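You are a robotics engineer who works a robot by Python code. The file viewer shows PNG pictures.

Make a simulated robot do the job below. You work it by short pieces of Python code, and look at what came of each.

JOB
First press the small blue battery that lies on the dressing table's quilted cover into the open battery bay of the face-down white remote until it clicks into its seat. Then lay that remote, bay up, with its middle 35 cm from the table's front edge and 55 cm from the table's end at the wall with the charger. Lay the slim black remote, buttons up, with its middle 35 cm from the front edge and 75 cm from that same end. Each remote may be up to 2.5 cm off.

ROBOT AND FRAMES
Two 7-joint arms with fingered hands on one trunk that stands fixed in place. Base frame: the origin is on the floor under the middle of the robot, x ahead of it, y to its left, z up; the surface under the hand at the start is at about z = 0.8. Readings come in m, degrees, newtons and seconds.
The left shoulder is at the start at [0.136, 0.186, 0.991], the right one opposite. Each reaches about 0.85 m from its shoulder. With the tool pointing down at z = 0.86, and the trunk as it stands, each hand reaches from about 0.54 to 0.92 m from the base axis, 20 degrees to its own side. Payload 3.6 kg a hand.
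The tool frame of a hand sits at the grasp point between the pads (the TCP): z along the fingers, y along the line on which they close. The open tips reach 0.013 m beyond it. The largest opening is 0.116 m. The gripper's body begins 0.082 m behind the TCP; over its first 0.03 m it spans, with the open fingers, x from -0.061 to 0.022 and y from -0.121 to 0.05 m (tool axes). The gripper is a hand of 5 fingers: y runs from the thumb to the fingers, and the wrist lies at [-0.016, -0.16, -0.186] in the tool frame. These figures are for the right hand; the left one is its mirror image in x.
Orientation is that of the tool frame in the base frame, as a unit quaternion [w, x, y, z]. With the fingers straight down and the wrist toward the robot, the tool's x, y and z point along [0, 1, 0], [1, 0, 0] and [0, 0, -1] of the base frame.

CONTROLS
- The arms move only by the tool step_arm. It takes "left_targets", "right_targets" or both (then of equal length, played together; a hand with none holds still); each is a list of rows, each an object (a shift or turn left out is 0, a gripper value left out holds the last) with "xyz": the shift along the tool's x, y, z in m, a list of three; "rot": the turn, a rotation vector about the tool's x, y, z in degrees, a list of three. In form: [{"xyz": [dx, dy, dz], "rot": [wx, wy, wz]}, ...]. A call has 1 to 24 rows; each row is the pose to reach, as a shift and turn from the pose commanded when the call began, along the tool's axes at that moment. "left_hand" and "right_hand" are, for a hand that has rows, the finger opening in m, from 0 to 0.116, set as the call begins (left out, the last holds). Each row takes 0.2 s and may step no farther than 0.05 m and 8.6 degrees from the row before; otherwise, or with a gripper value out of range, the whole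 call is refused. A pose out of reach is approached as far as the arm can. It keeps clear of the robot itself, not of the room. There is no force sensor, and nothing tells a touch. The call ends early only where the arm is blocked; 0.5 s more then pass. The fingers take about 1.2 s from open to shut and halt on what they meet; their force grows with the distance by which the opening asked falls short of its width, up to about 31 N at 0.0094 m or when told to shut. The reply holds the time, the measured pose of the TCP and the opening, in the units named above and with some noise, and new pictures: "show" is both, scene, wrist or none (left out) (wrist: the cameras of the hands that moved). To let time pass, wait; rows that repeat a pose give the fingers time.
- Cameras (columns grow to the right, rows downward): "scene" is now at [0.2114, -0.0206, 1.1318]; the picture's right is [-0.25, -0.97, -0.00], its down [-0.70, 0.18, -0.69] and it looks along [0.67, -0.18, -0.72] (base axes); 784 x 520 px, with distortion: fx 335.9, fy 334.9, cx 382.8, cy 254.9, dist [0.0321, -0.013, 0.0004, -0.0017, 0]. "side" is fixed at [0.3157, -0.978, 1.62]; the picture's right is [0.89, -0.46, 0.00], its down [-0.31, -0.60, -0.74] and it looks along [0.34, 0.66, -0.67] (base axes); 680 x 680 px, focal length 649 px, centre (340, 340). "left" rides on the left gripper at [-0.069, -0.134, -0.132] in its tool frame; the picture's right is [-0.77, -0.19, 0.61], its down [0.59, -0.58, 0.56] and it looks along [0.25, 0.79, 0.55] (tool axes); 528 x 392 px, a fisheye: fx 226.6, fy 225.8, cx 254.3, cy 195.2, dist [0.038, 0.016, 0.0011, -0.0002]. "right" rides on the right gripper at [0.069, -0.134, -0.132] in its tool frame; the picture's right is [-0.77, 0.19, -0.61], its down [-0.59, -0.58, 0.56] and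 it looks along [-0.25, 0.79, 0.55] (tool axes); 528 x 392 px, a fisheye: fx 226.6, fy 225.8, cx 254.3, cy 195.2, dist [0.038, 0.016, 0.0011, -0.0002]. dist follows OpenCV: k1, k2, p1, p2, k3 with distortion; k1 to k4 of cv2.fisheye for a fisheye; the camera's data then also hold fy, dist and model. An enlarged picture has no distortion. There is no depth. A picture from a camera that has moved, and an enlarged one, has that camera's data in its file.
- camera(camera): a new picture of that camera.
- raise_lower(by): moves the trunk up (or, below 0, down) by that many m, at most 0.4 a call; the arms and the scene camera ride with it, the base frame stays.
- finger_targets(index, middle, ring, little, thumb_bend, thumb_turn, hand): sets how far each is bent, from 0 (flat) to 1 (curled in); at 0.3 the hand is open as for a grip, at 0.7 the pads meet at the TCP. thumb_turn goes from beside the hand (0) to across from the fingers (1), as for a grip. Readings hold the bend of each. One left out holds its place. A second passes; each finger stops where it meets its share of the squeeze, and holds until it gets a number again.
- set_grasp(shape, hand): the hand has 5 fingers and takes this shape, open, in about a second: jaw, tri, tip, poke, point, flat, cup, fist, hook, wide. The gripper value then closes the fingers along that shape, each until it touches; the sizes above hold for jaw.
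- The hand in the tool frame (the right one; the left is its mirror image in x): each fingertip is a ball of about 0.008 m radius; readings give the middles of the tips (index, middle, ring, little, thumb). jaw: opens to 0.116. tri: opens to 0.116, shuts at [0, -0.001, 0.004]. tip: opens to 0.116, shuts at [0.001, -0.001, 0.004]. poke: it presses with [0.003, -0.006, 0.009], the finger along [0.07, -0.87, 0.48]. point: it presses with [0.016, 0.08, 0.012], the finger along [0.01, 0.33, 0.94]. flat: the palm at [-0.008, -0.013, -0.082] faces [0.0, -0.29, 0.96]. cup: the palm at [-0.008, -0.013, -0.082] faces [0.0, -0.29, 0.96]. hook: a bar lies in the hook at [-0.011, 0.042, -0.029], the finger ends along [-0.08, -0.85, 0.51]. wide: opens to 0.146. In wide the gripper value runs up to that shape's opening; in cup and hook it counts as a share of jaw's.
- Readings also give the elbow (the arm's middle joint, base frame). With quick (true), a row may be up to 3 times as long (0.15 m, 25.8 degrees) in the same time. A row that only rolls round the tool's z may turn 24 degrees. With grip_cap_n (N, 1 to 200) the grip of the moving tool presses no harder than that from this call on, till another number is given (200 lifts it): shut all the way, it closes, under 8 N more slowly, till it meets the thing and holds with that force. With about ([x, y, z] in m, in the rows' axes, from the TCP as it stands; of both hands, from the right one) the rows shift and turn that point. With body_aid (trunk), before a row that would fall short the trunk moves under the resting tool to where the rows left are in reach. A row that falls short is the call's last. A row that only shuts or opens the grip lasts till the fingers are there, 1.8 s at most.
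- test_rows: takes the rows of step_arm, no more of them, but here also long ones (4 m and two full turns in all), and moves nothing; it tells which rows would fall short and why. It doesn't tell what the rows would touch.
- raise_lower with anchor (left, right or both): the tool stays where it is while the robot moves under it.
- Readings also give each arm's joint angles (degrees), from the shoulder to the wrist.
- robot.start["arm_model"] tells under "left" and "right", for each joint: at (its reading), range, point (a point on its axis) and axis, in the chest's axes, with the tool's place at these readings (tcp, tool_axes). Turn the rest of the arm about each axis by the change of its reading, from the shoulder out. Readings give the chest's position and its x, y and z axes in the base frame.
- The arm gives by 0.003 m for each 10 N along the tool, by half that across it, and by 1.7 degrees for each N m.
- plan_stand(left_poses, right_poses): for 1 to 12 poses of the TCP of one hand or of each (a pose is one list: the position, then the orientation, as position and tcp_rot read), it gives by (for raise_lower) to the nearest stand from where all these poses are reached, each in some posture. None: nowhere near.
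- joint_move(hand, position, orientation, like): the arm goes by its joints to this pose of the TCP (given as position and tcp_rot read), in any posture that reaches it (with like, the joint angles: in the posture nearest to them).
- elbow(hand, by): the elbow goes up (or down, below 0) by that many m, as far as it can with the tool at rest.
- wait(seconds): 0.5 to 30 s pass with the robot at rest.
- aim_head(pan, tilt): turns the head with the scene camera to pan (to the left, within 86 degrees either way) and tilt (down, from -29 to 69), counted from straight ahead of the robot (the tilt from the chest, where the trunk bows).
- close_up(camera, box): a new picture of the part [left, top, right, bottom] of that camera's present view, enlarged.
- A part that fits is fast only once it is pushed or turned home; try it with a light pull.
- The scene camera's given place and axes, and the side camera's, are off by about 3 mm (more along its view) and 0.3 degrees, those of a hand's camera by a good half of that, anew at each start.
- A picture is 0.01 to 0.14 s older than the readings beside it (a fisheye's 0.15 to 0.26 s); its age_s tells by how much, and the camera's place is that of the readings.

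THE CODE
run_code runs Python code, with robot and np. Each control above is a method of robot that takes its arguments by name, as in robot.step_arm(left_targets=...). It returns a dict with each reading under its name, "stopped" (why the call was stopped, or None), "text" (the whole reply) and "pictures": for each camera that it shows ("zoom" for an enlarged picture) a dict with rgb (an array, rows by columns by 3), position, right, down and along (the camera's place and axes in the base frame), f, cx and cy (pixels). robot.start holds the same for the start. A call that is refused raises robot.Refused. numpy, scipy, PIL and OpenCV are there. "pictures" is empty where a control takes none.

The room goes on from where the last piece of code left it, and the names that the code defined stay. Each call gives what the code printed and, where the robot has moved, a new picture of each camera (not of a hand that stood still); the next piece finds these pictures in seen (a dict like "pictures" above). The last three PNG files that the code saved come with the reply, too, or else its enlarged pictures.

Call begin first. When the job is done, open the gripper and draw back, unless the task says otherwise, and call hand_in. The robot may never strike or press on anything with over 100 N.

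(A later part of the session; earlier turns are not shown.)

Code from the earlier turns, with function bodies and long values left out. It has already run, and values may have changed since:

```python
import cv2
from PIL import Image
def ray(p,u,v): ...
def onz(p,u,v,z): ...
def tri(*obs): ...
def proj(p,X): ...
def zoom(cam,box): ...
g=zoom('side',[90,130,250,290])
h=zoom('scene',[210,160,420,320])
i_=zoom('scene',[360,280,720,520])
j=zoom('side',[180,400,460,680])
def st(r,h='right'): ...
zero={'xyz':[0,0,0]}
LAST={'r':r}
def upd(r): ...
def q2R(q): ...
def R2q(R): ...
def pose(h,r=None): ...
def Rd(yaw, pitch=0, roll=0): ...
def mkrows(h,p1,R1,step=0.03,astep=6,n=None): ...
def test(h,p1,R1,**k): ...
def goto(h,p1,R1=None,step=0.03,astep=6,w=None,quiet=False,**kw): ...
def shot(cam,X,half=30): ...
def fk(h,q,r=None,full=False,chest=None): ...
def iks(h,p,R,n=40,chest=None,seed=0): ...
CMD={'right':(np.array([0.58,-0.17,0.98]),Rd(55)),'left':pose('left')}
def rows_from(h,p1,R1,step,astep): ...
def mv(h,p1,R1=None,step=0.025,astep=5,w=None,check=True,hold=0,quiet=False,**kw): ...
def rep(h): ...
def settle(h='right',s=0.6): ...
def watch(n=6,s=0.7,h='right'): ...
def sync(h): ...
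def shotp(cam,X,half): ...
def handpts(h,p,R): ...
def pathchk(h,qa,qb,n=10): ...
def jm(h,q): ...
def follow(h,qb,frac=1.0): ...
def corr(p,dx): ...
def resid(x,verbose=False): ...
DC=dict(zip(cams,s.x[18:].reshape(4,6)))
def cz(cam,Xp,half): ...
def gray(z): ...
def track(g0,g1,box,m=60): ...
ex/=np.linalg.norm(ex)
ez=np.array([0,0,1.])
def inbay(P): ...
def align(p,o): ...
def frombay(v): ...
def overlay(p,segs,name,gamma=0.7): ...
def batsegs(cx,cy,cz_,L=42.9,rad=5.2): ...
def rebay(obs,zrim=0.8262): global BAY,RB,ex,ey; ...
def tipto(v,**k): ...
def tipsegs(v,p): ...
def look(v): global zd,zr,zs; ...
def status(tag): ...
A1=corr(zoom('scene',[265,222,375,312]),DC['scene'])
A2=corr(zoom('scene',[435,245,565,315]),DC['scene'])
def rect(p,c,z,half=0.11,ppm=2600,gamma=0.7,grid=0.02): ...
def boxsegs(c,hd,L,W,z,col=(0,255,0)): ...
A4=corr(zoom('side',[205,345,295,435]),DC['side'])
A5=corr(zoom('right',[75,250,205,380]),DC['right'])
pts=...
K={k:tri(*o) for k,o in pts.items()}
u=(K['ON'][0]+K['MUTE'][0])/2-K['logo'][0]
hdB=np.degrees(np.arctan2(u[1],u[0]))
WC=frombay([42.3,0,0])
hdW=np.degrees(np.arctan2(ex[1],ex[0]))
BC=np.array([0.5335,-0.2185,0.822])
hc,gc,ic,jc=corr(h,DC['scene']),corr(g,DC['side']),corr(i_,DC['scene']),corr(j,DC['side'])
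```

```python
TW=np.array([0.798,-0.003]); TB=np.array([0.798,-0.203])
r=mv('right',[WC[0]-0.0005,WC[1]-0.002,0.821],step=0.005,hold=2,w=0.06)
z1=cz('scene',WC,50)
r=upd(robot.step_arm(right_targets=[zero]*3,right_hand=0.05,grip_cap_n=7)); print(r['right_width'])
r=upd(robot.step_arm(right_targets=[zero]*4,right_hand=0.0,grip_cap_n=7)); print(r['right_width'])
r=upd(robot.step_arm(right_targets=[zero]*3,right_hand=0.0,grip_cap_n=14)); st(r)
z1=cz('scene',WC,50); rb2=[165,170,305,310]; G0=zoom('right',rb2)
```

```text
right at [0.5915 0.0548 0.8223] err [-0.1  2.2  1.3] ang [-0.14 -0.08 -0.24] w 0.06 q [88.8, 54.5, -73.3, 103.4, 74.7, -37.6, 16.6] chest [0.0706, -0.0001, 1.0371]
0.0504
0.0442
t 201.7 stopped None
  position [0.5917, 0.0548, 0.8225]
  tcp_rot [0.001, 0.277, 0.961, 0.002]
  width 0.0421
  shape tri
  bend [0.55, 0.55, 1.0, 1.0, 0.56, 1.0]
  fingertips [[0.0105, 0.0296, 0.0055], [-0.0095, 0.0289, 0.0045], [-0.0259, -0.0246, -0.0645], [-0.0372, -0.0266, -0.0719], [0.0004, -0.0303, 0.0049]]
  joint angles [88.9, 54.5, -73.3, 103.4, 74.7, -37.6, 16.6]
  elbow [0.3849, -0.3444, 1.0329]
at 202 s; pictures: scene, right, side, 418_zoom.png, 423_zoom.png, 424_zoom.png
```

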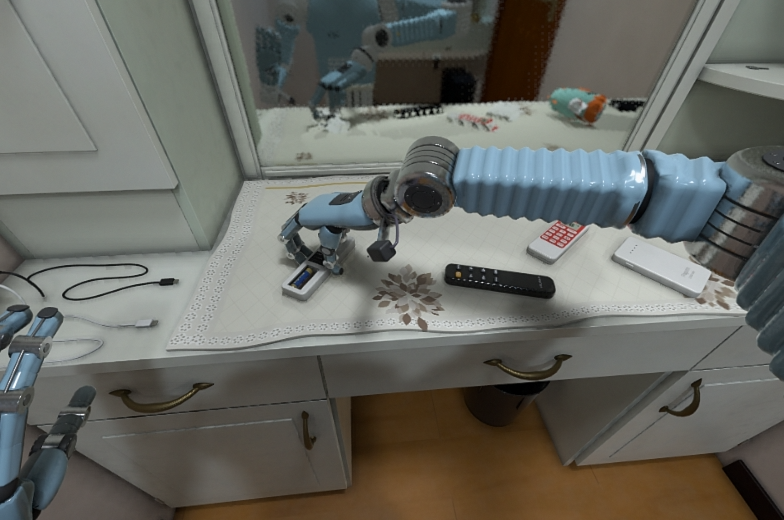

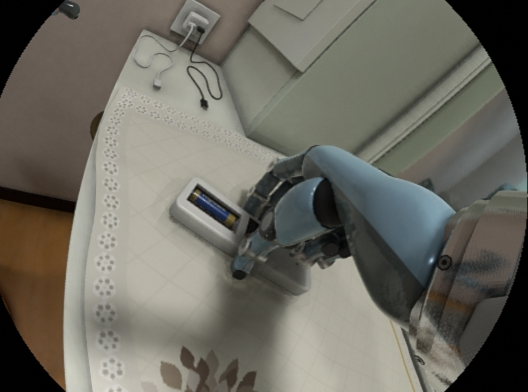

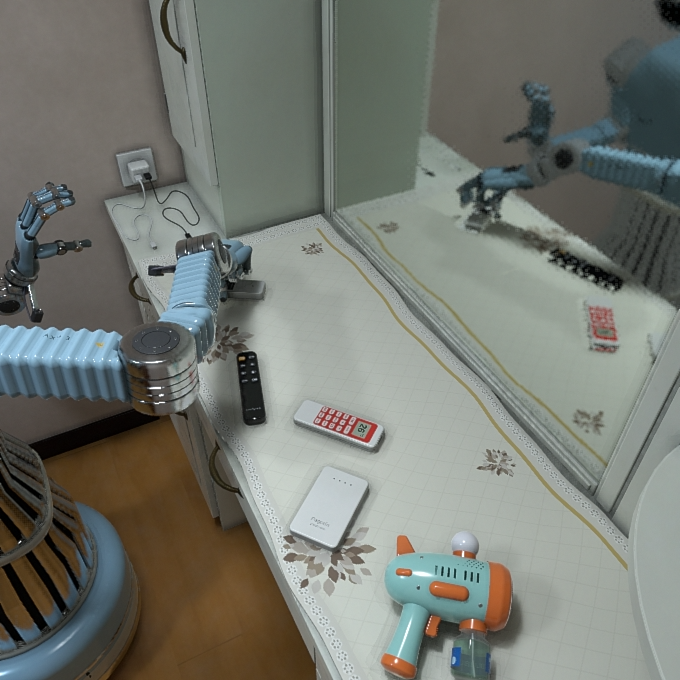

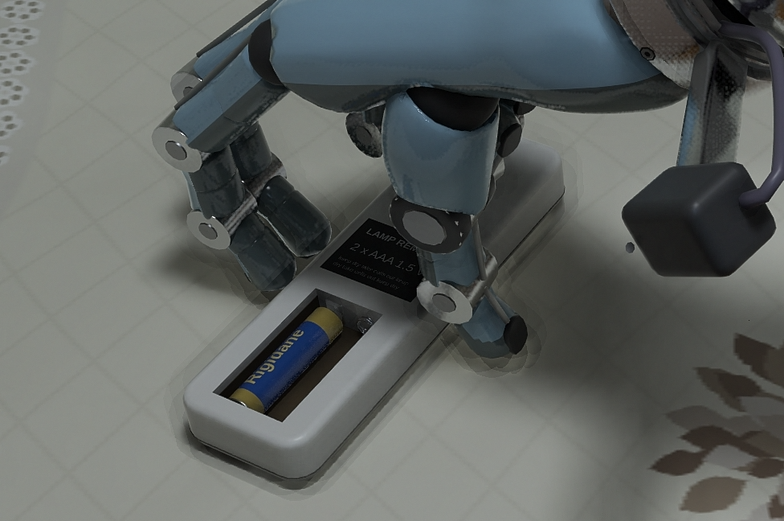

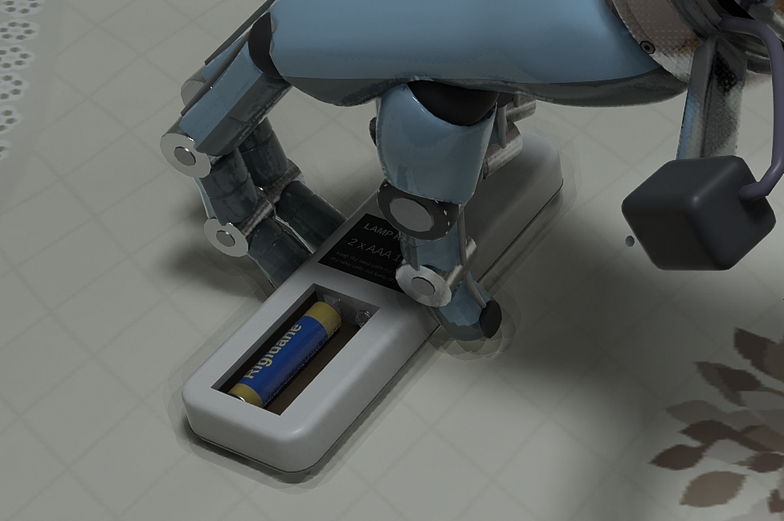

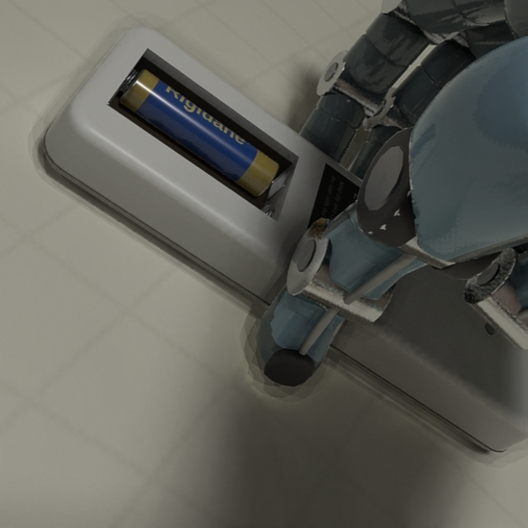

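```python
r=mv('right',CMD['right'][0]+[0,0,0.02],step=0.004,hold=3)
G1=zoom('right',rb2); print(track(gray(G0),gray(G1),(105,45,200,150),30),track(gray(G0),gray(G1),(220,140,300,220),30))
z1=cz('scene',WC,50)
```

```text
right at [0.5923 0.0537 0.8422] err [0.7 1.1 1.2] ang [-0.14 -0.08 -0.24] w 0.0421 q [90.6, 55.3, -72.1, 103.7, 77.2, -39.3, 15.9] chest [0.0707, -0.0001, 1.0371]
[-1.01  0.3   0.99] [-0.45  0.26  0.97]
at 203 s; pictures: scene, right, side, 428_zoom.png, 430_zoom.png
```

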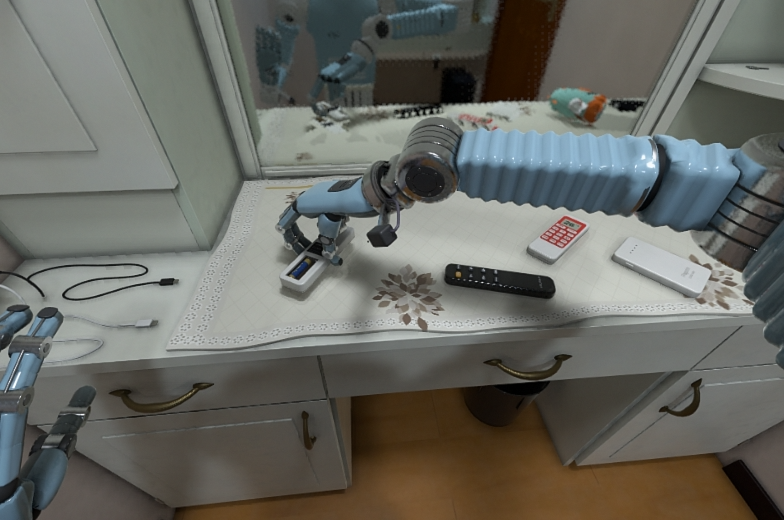

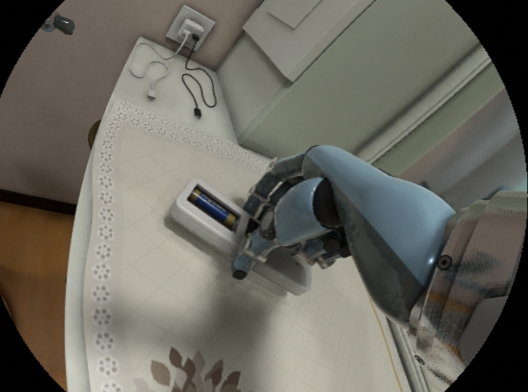

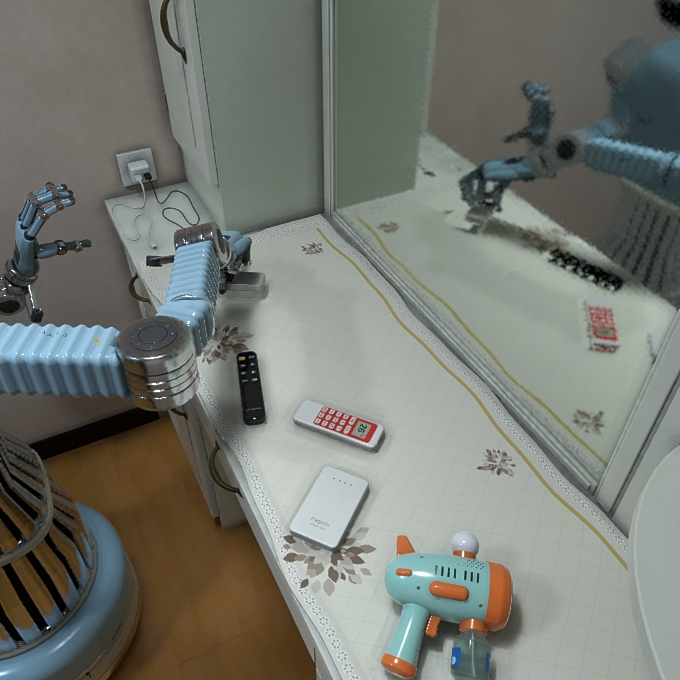

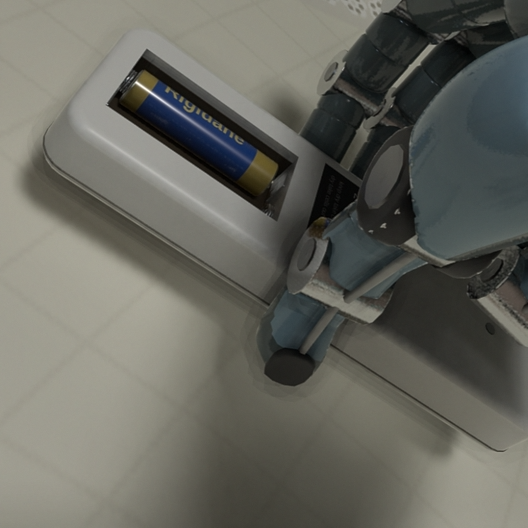

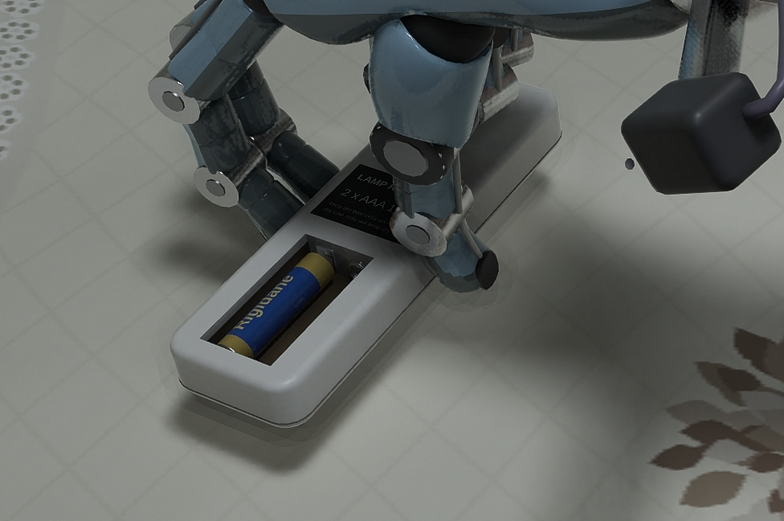

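```python
r=mv('right',[0.62,0.03,0.875],Rd(45),step=0.01,astep=3)
r=mv('right',[0.62,0.03,0.875],Rd(45,-20),astep=4,hold=4)
G2=zoom('right',rb2); print('bat',track(gray(G1),gray(G2),(160,90,250,165),30),'corner',track(gray(G1),gray(G2),(90,85,120,120),30))
r=mv('right',[0.62,0.03,0.875],Rd(45),astep=4)
r=mv('right',[0.76,0.0,0.865],Rd(0),step=0.008,astep=3); watch(3,0.7)
r=mv('right',[TW[0],TW[1],0.845],Rd(0),step=0.006,hold=2); watch(2,0.7)
G3=zoom('right',rb2); print(track(gray(G1),gray(G3),(105,45,200,150),30))
z1=cz('side',[TW[0],TW[1],0.83],60)
```

```text
right at [0.6212 0.0298 0.875 ] err [ 1.2 -0.2  0. ] ang [-0.36  0.03 -0.23] w 0.0421 q [93.3, 57.2, -70.2, 104.4, 69.3, -45.6, 31.9] chest [0.0707, -0.0001, 1.0371]
right at [0.6213 0.0316 0.8743] err [ 1.3  1.6 -0.7] ang [-0.15  0.41 -0.18] w 0.0421 q [75.3, 60.6, -61.3, 113.9, 37.3, -31.4, 48.9] chest [0.07, 0.0003, 1.0384]
bat [28.13 18.76  0.87] corner [0.03 0.2  0.99]
right at [0.6212 0.0317 0.8742] err [ 1.2  1.7 -0.8] ang [-0.21  0.09 -0.08] w 0.0421 q [96.1, 57.7, -73.7, 104.4, 70.1, -43.8, 33.3] chest [0.0717, 0.0005, 1.0376]
right at [0.762  0.0019 0.8648] err [ 2.   1.9 -0.2] ang [ 0.    0.32 -0.32] w 0.0436 q [100.8, 37.8, -76.2, 74.4, 49.5, -64.5, 68.9] chest [0.0718, 0.0003, 1.0353]
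212.9 err [ 1.7  1.9 -0.4] chest [0.0717, 0.0002, 1.0353] pitch 13.8 qL [-28.2, 20.2, 6.9, 129.4, 8.3, 53.3, -2.5] qR [100.7, 37.8, -76.2, 74.6, 49.4, -64.5, 69.0]
213.6 err [ 1.8  1.8 -0.3] chest [0.0717, 0.0001, 1.0353] pitch 13.8 qL [-28.2, 20.2, 6.9, 129.4, 8.3, 53.3, -2.5] qR [100.7, 37.8, -76.2, 74.6, 49.4, -64.5, 69.0]
214.3 err [ 1.8  1.8 -0.3] chest [0.0717, 0.0001, 1.0353] pitch 13.8 qL [-28.2, 20.2, 6.9, 129.4, 8.3, 53.3, -2.5] qR [100.7, 37.8, -76.2, 74.6, 49.4, -64.5, 69.0]
right at [0.7977 0.0009 0.8449] err [-0.3  3.9 -0.1] ang [-0.16  0.32 -0.32] w 0.0436 q [99.5, 31.8, -75.8, 60.2, 50.5, -58.0, 61.9] chest [0.0717, 0.0001, 1.0353]
217.0 err [-0.3  4.4  0.2] chest [0.0717, 0.0002, 1.0353] pitch 13.8 qL [-28.2, 20.2, 6.9, 129.4, 8.3, 53.3, -2.5] qR [99.6, 31.8, -75.9, 60.2, 50.4, -58.0, 62.0]
217.7 err [-0.2  4.2  0.2] chest [0.0717, 0.0002, 1.0353] pitch 13.8 qL [-28.2, 20.2, 6.9, 129.4, 8.3, 53.3, -2.5] qR [99.6, 31.8, -75.9, 60.2, 50.4, -58.0, 62.0]
[0.22 0.69 0.97]
at 218 s; pictures: scene, right, side, 436_zoom.png, 448_zoom.png, 450_zoom.png
```

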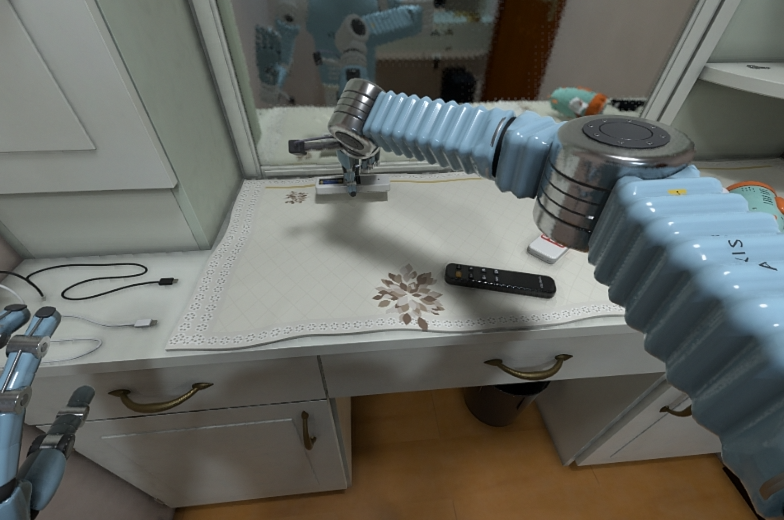

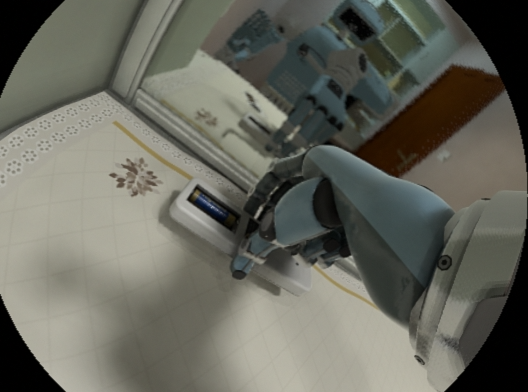

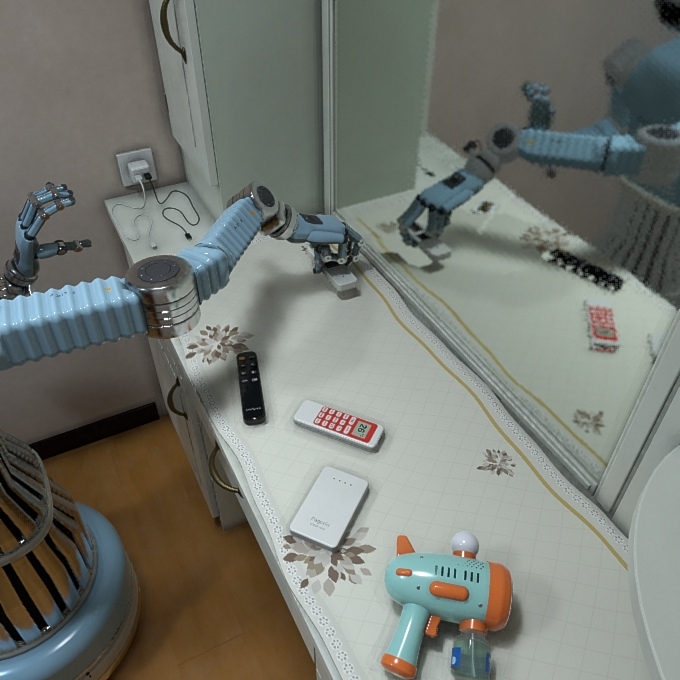

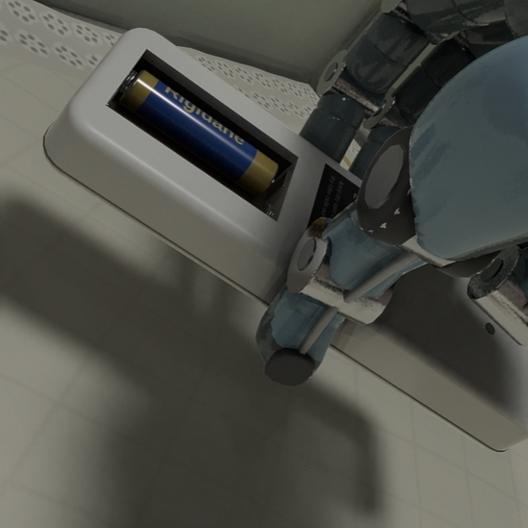

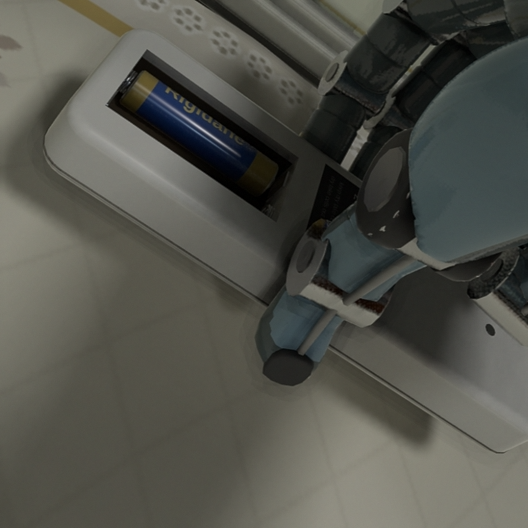

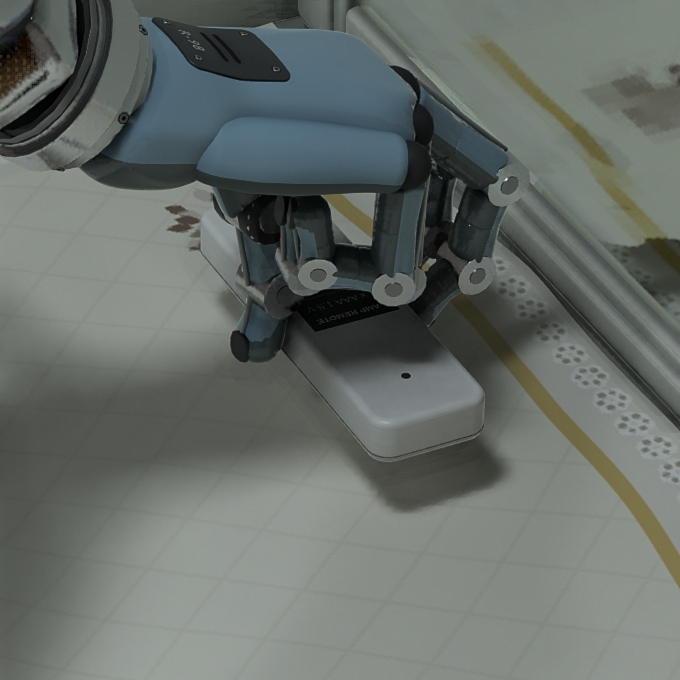

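```python
dbox=[300,240,400,340]
r=mv('right',[TW[0],TW[1]-0.004,0.828],step=0.004,hold=2); D0=gray(zoom('side',dbox))
za=zoom('side',dbox); u_,v_=proj(corr(za,DC['side']),[TW[0],TW[1]-0.053,0.832])[0]; print(u_,v_)
bx=(int(u_-40),int(v_-15),int(u_+70),int(v_+70))
for zz in (0.825,0.823,0.8215,0.820):
    r=mv('right',[TW[0],TW[1]-0.004,zz],step=0.003,hold=2,quiet=True); za=zoom('side',dbox); G=zoom('right',rb2)
    print(zz,r['right_position'],'remote in side',track(D0,gray(za),bx,50),'in hand',track(gray(G3),gray(G),(90,45,160,120),30))
```

```text
right at [ 0.7975 -0.0064  0.8268] err [-0.5  0.6 -1.2] ang [-0.16  0.32 -0.32] w 0.0436 q [97.5, 31.4, -77.1, 59.8, 49.1, -55.9, 63.3] chest [0.0687, 0.0003, 1.0412]
288.9764382995553 299.2260475926027
0.825 [0.7982, -0.0045, 0.8246] remote in side [2.29 7.82 1.  ] in hand [-0.05  0.03  0.97]
0.823 [0.7976, -0.0044, 0.8223] remote in side [ 2.78 11.9   0.99] in hand [-0.05  0.03  0.97]
0.8215 [0.7981, -0.0053, 0.8223] remote in side [ 3.36 15.18  0.99] in hand [ 0.27 -0.32  0.96]
0.82 [0.7991, -0.0063, 0.8205] remote in side [ 2.7  17.97  0.99] in hand [ 0.48 -0.25  0.96]
at 222 s; pictures: scene, right, side, 467_zoom.png, 470_zoom.png, 471_zoom.png
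```

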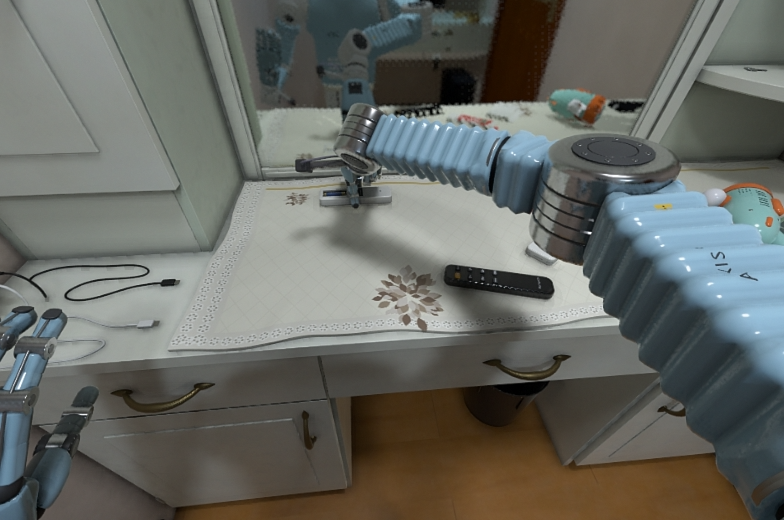

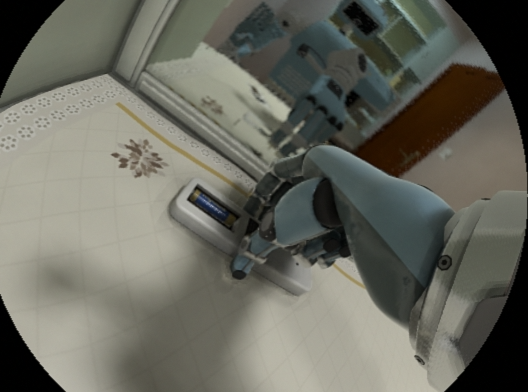

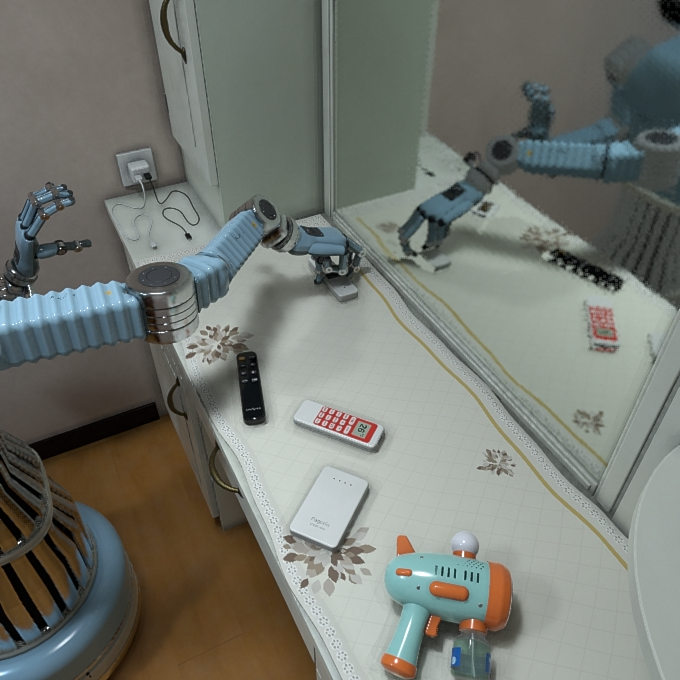

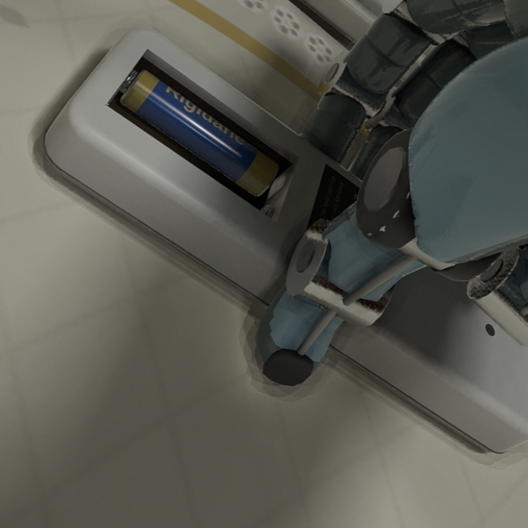

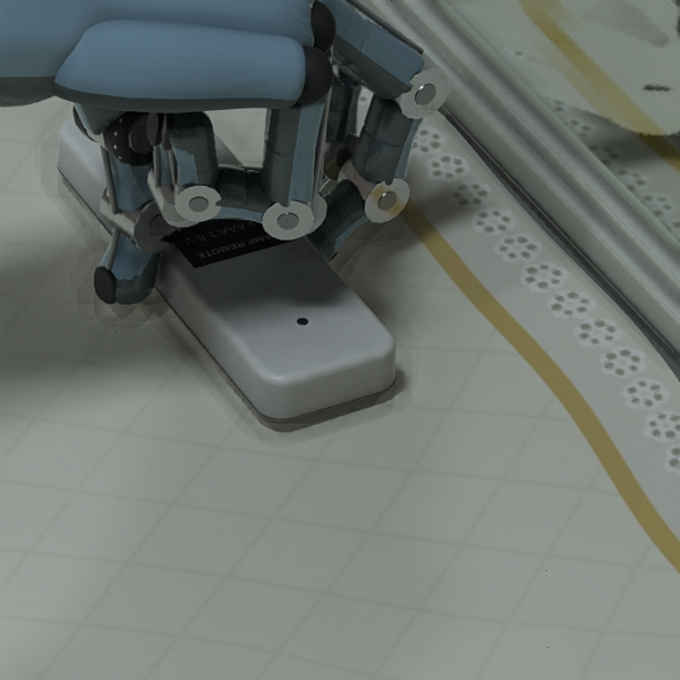

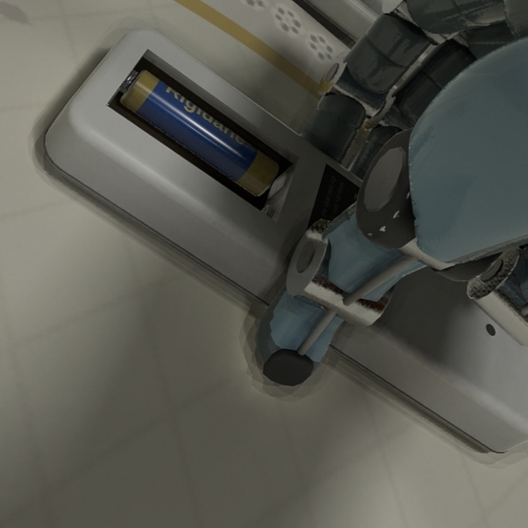

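```python
r=upd(robot.step_arm(right_targets=[zero]*4,right_hand=0.06)); print(r['right_width'])
r=mv('right',CMD['right'][0]+[0,0,0.05],step=0.006)
r=mv('right',[0.70,-0.10,0.90],step=0.015)
BC=np.array([0.5357,-0.2197,0.822])
print(test('right',[BC[0],BC[1],0.82],Rd(-16),n=10).split('\n')[0])
for mg,q,el in iks('right',np.array([BC[0],BC[1],0.82]),Rd(-16),n=10)[:5]: print('   ',round(mg,1),np.round(q),el)
z1=cz('scene',[TW[0],TW[1],0.82],50); z2=cz('side',[TW[0],TW[1],0.82],45)
overlay(z1,boxsegs(TW,90,0.153,0.044,0.8245),'o1.png'); overlay(z2,boxsegs(TW,90,0.153,0.044,0.8245),'o2.png')
```

```text
0.0587
right at [ 0.7992 -0.0056  0.8708] err [1.2 1.4 0.8] ang [-0.16  0.32 -0.32] w 0.0587 q [100.5, 32.5, -74.3, 60.0, 51.9, -59.4, 59.7] chest [0.0688, 0.0004, 1.0411]
right at [ 0.6995 -0.0997  0.8987] err [-0.5  0.3 -1.3] ang [-0.32  0.49 -0.32] w 0.0587 q [97.5, 60.0, -72.8, 99.9, 52.0, -67.9, 70.5] chest [0.0711, 0.0002, 1.0375]
every row is in reach
    7.0 [  40.  -15.   21.  137.  -24. -104.  -13.] [ 0.2413 -0.097   0.7688]
    6.7 [ 44.  64. -27. 137.  29. -99.  74.] [ 0.2569 -0.4414  0.9246]
    6.7 [  45.   66.  -29.  137. -150.   98. -104.] [ 0.2578 -0.4444  0.933 ]
    6.4 [  50.   71.  -36.  138. -148.   95.  -98.] [ 0.2613 -0.453   0.9642]
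    5.9 [  61.   78.  -50.  138. -145.   89.  -90.] [ 0.2672 -0.4587  1.013 ]
at 229 s; pictures: scene, right, side, o1.png, o2.png
```

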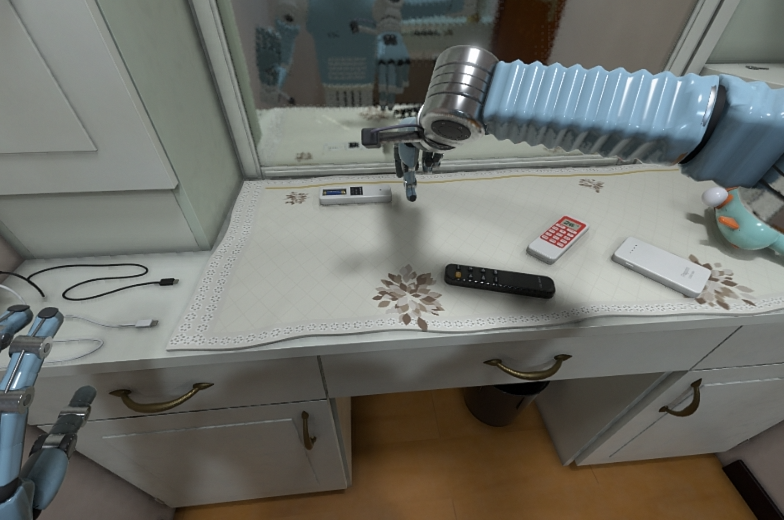

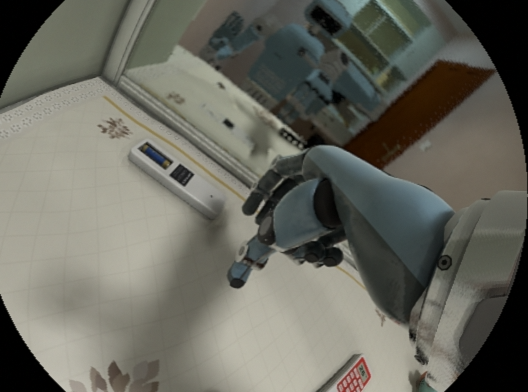

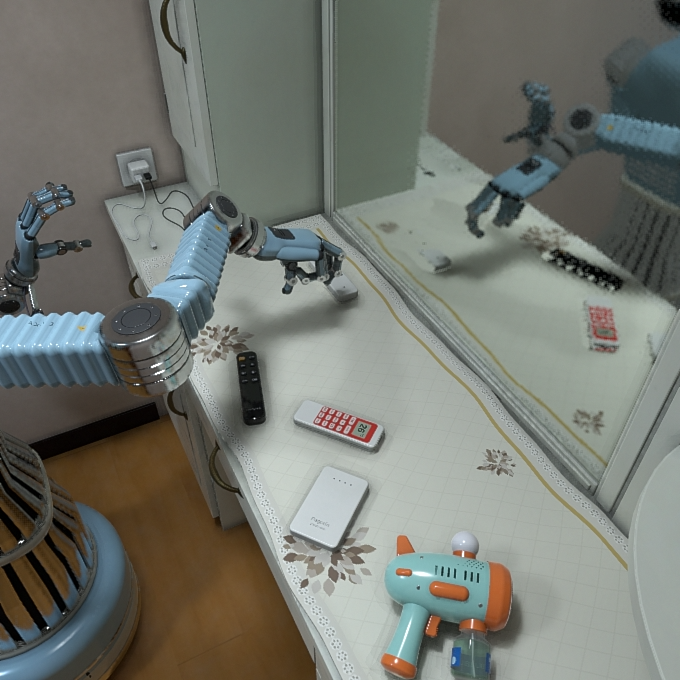

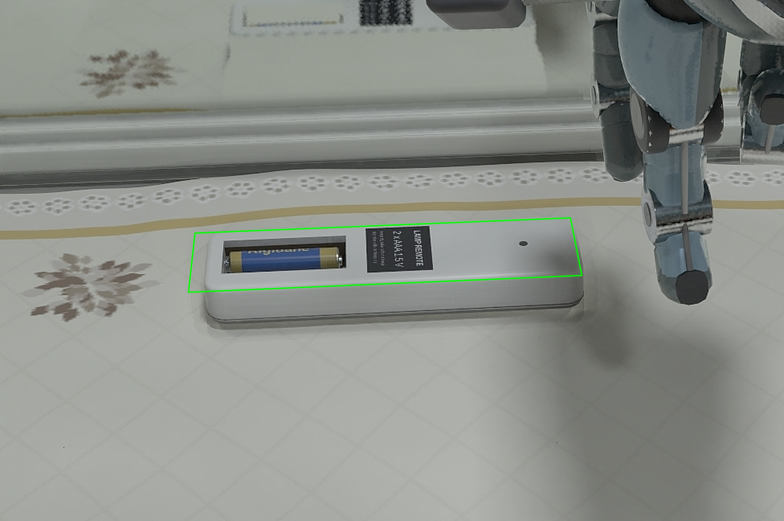

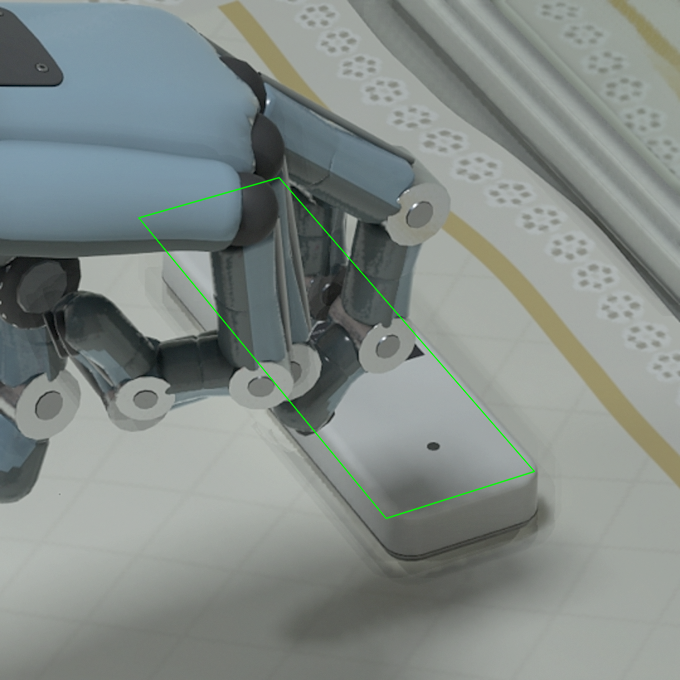

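```python
r=upd(robot.raise_lower(by=0.06,anchor='right')); sync('right'); sync('left'); rep('right')
print(test('right',[TB[0],TB[1],0.82],Rd(0),n=10).split('\n')[0])
r=mv('right',[BC[0],BC[1],0.875],Rd(-16),step=0.012,w=0.058)
r=mv('right',[BC[0],BC[1],0.845],step=0.008,hold=2); settle(); print(LAST['r']['right_elbow'])
z1=cz('right',BC,70); z2=cz('side',BC,55); z3=cz('scene',BC,65)
```

```text
right at [ 0.7014 -0.0978  0.8978] err [0. 0. 0.] ang [0. 0. 0.] w 0.0587 q [90.5, 54.8, -78.0, 94.1, 46.5, -61.0, 73.2] chest [0.051, 0.0002, 1.0957]
every row is in reach
right at [ 0.5347 -0.221   0.8763] err [-1.  -1.3  1.3] ang [-0.16  0.02 -0.15] w 0.0581 q [82.0, 81.6, -79.2, 135.3, 36.7, -79.2, 100.0] chest [0.053, 0.0003, 1.0929]
right at [ 0.5343 -0.2201  0.8461] err [-1.4 -0.4  1.1] ang [-0.16  0.02 -0.15] w 0.0581 q [78.0, 79.1, -80.7, 134.0, 31.2, -78.7, 102.1] chest [0.0527, 0.0003, 1.0929]
right at [ 0.5343 -0.2201  0.8461] err [-1.4 -0.4  1.1] ang [-0.16  0.02 -0.15] w 0.0581 q [78.0, 79.1, -80.7, 134.1, 31.2, -78.7, 102.1] chest [0.0529, 0.0002, 1.0929]
[0.2701, -0.4453, 1.1211]
at 236 s; pictures: scene, right, left, side, 492_zoom.png, 494_zoom.png, 496_zoom.png
```

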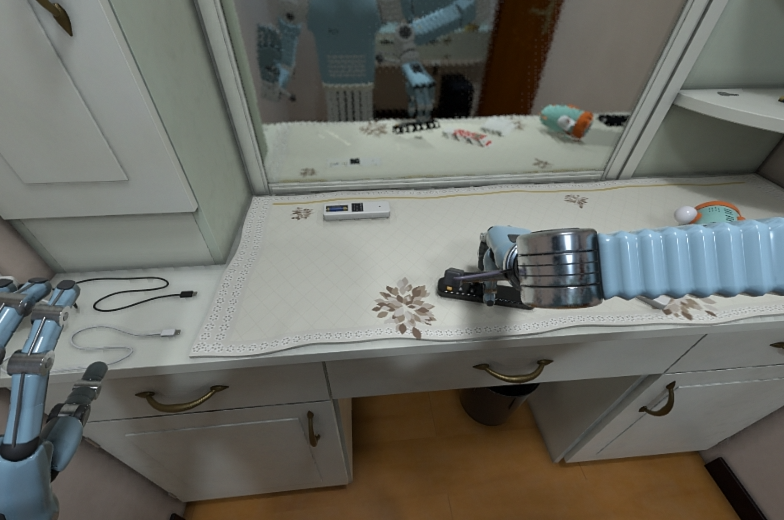

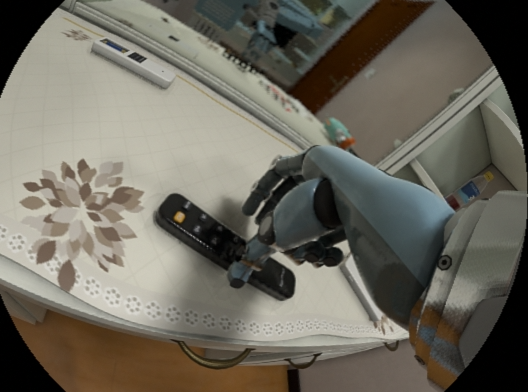

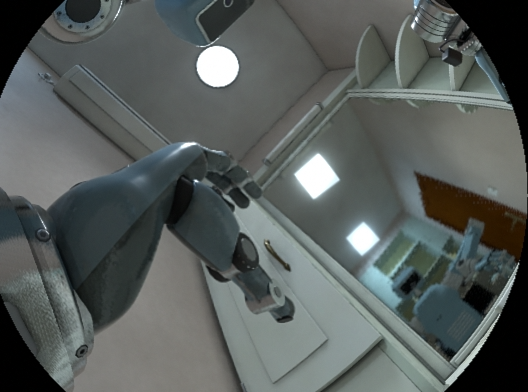

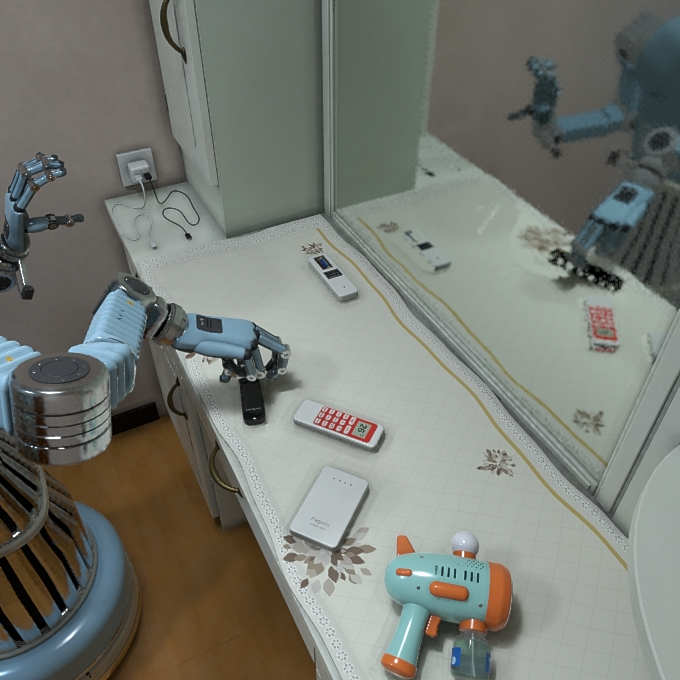

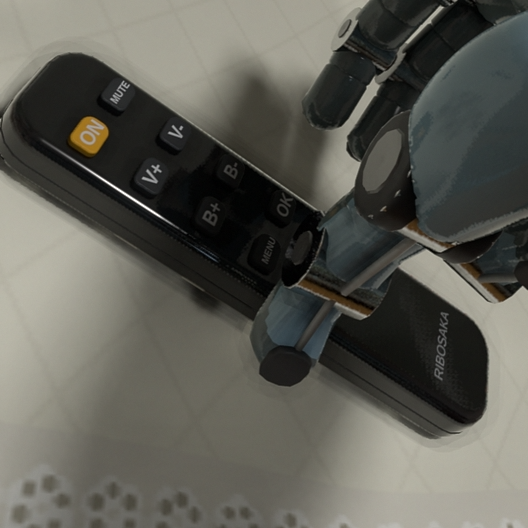

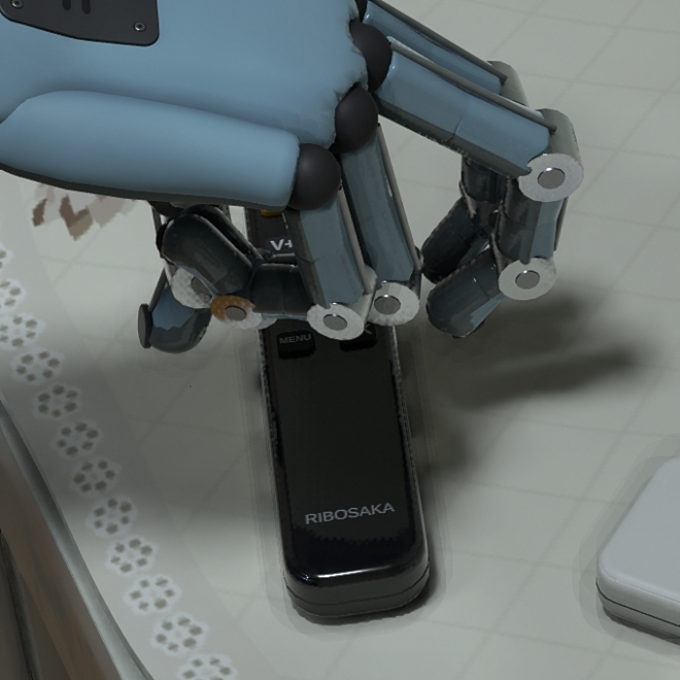

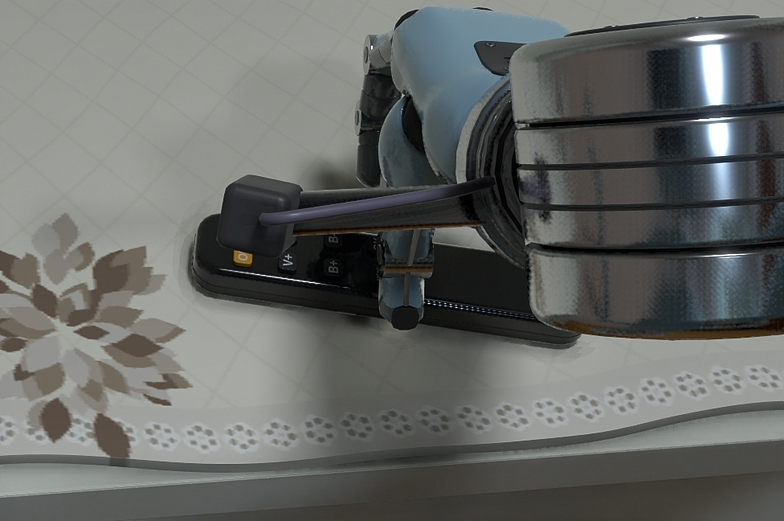

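```python
r=mv('right',[BC[0]+0.0012,BC[1],0.8185],step=0.005,hold=2)
r=upd(robot.step_arm(right_targets=[zero]*3,right_hand=0.046,grip_cap_n=7)); print(r['right_width'])
r=upd(robot.step_arm(right_targets=[zero]*4,right_hand=0.0,grip_cap_n=7)); print(r['right_width'])
r=upd(robot.step_arm(right_targets=[zero]*3,right_hand=0.0,grip_cap_n=14)); st(r); PG=pose('right')[0]; CG=CMD['right'][0].copy()
G0=zoom('right',rb2)
r=mv('right',CMD['right'][0]+[0,0,0.02],step=0.004,hold=3)
G1=zoom('right',rb2); print(track(gray(G0),gray(G1),(80,70,200,170),30)); z2=cz('side',BC,55)
```

```text
right at [ 0.5356 -0.2205  0.82  ] err [-1.3 -0.8  1.5] ang [-0.    0.   -0.15] w 0.0581 q [74.6, 77.1, -81.9, 132.0, 26.7, -77.7, 103.5] chest [0.0528, 0.0003, 1.0929]
0.0475
0.0382
t 241.3 stopped None
  position [0.5356, -0.2205, 0.8202]
  tcp_rot [0.001, 0.798, 0.603, 0.001]
  width 0.0371
  shape tri
  bend [0.57, 0.58, 1.0, 1.0, 0.57, 1.0]
  fingertips [[0.0085, 0.0257, 0.004], [-0.0087, 0.0253, 0.0043], [-0.0252, -0.0243, -0.0651], [-0.0381, -0.027, -0.0715], [-0.0002, -0.025, 0.005]]
  joint angles [74.6, 77.1, -81.9, 132.1, 26.7, -77.7, 103.5]
  elbow [0.274, -0.4439, 1.1028]
right at [ 0.5363 -0.2212  0.8399] err [-0.6 -1.5  1.4] ang [-0.16  0.02 -0.15] w 0.0371 q [76.6, 78.7, -80.1, 133.3, 30.3, -78.4, 101.8] chest [0.0529, 0.0002, 1.0929]
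[ 0.36 -0.23  0.99]
at 243 s; pictures: scene, right, side, 503_zoom.png, 506_zoom.png, 508_zoom.png
```

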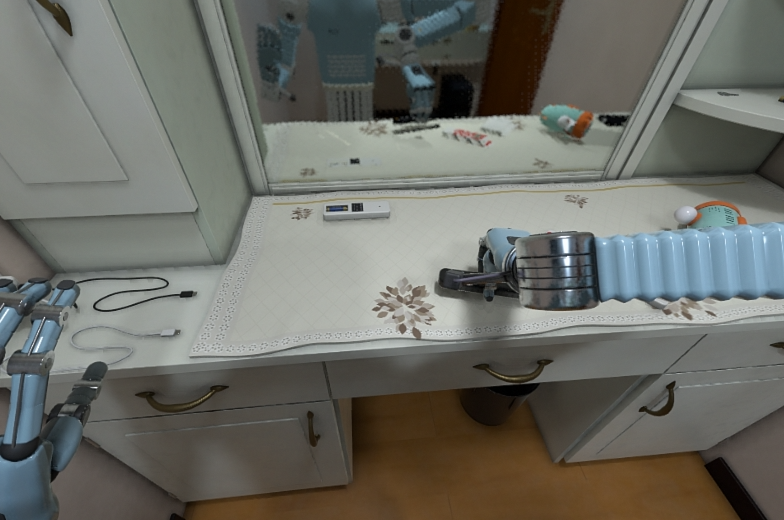

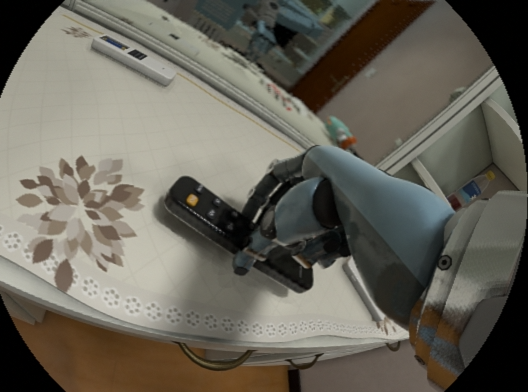

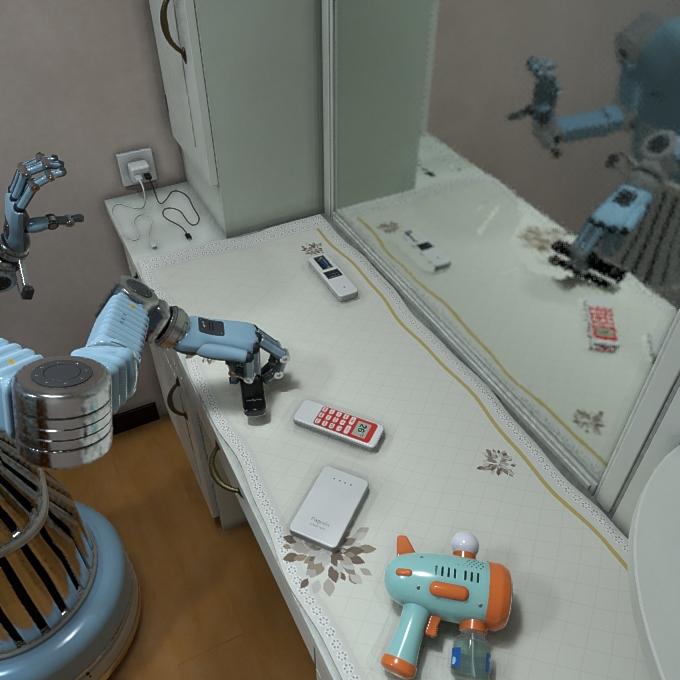

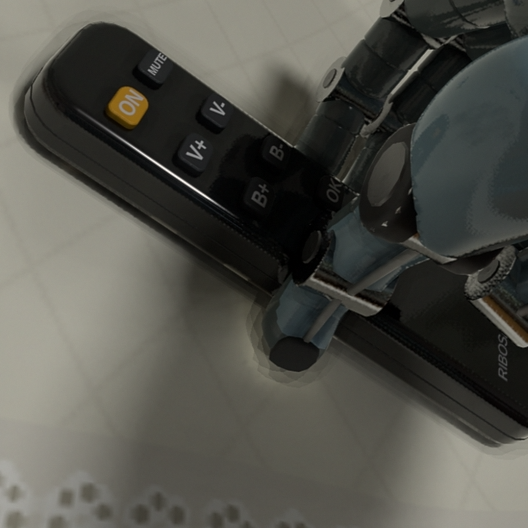

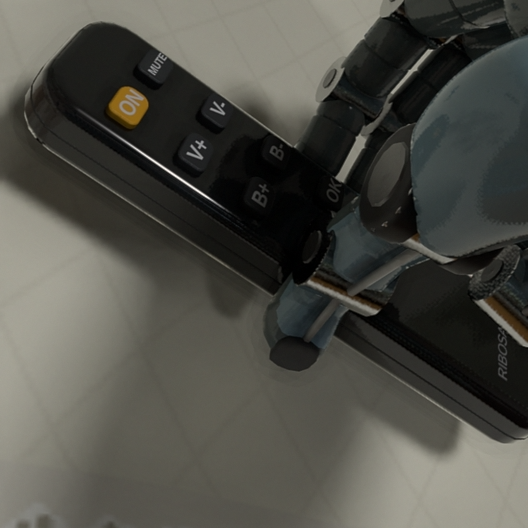

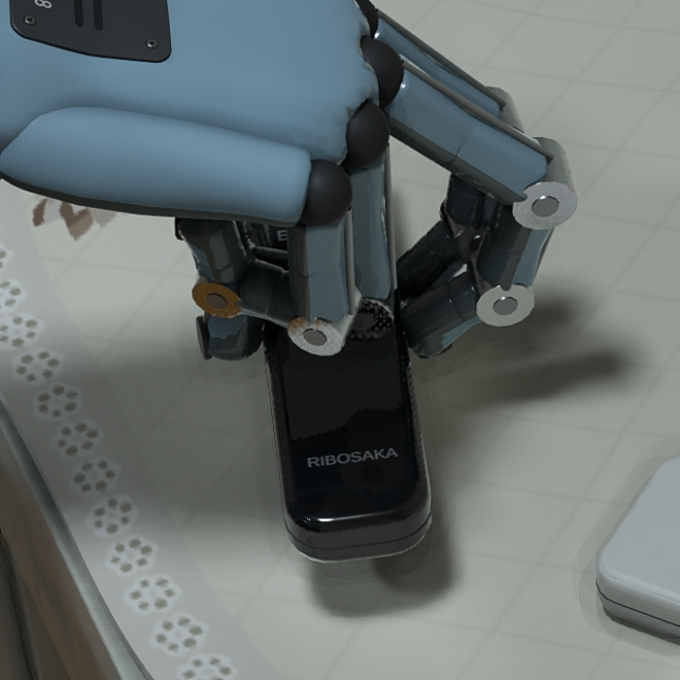

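```python
r=mv('right',[0.545,-0.215,0.875],step=0.008)
r=mv('right',[0.76,-0.203,0.872],Rd(0),step=0.011,astep=3); watch(2,0.7)
r=mv('right',[TB[0],TB[1],0.845],Rd(0),step=0.006,hold=2); watch(2,0.7)
G3=zoom('right',rb2); print(track(gray(G1),gray(G3),(80,70,200,170),30))
z2=cz('side',[TB[0],TB[1],0.84],60)
```

```text
right at [ 0.5432 -0.2159  0.8782] err [-1.8 -0.9  3.2] ang [-0.16  0.02 -0.15] w 0.0371 q [83.8, 80.3, -79.3, 133.6, 38.1, -79.4, 99.3] chest [0.0535, 0.0002, 1.0892]
right at [ 0.7576 -0.2045  0.8741] err [-2.4 -1.5  2.1] ang [-0.08 -0.24  0.24] w 0.03 q [88.2, 59.3, -79.8, 77.8, 55.4, -45.7, 56.2] chest [0.0538, 0.0005, 1.0894]
250.3 err [-0.5 -2.4  0.9] chest [0.0538, 0.0005, 1.0894] pitch 10.3 qL [-27.7, 18.6, 7.8, 129.3, 5.4, 49.6, 0.9] qR [88.2, 59.2, -79.8, 77.7, 55.4, -45.7, 56.2]
251.0 err [-0.5 -2.4  0.9] chest [0.0538, 0.0005, 1.0894] pitch 10.3 qL [-27.7, 18.6, 7.8, 129.3, 5.4, 49.6, 0.9] qR [88.2, 59.2, -79.8, 77.7, 55.4, -45.7, 56.2]
right at [ 0.7973 -0.2031  0.846 ] err [-0.7 -0.1  1. ] ang [-0.08 -0.24  0.24] w 0.0365 q [87.0, 50.6, -79.7, 62.0, 59.3, -40.5, 48.0] chest [0.0538, 0.0005, 1.0894]
253.8 err [-0.8 -0.2  0.8] chest [0.0539, 0.0005, 1.0894] pitch 10.3 qL [-27.7, 18.6, 7.8, 129.3, 5.4, 49.6, 0.9] qR [87.0, 50.6, -79.7, 62.1, 59.2, -40.5, 48.1]
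254.5 err [-0.7 -0.2  0.8] chest [0.0539, 0.0005, 1.0894] pitch 10.3 qL [-27.7, 18.6, 7.8, 129.3, 5.4, 49.6, 0.9] qR [87.0, 50.6, -79.7, 62.1, 59.2, -40.5, 48.1]
[-2.77 -2.04  0.86]
at 255 s; pictures: scene, right, side, 520_zoom.png, 522_zoom.png
```

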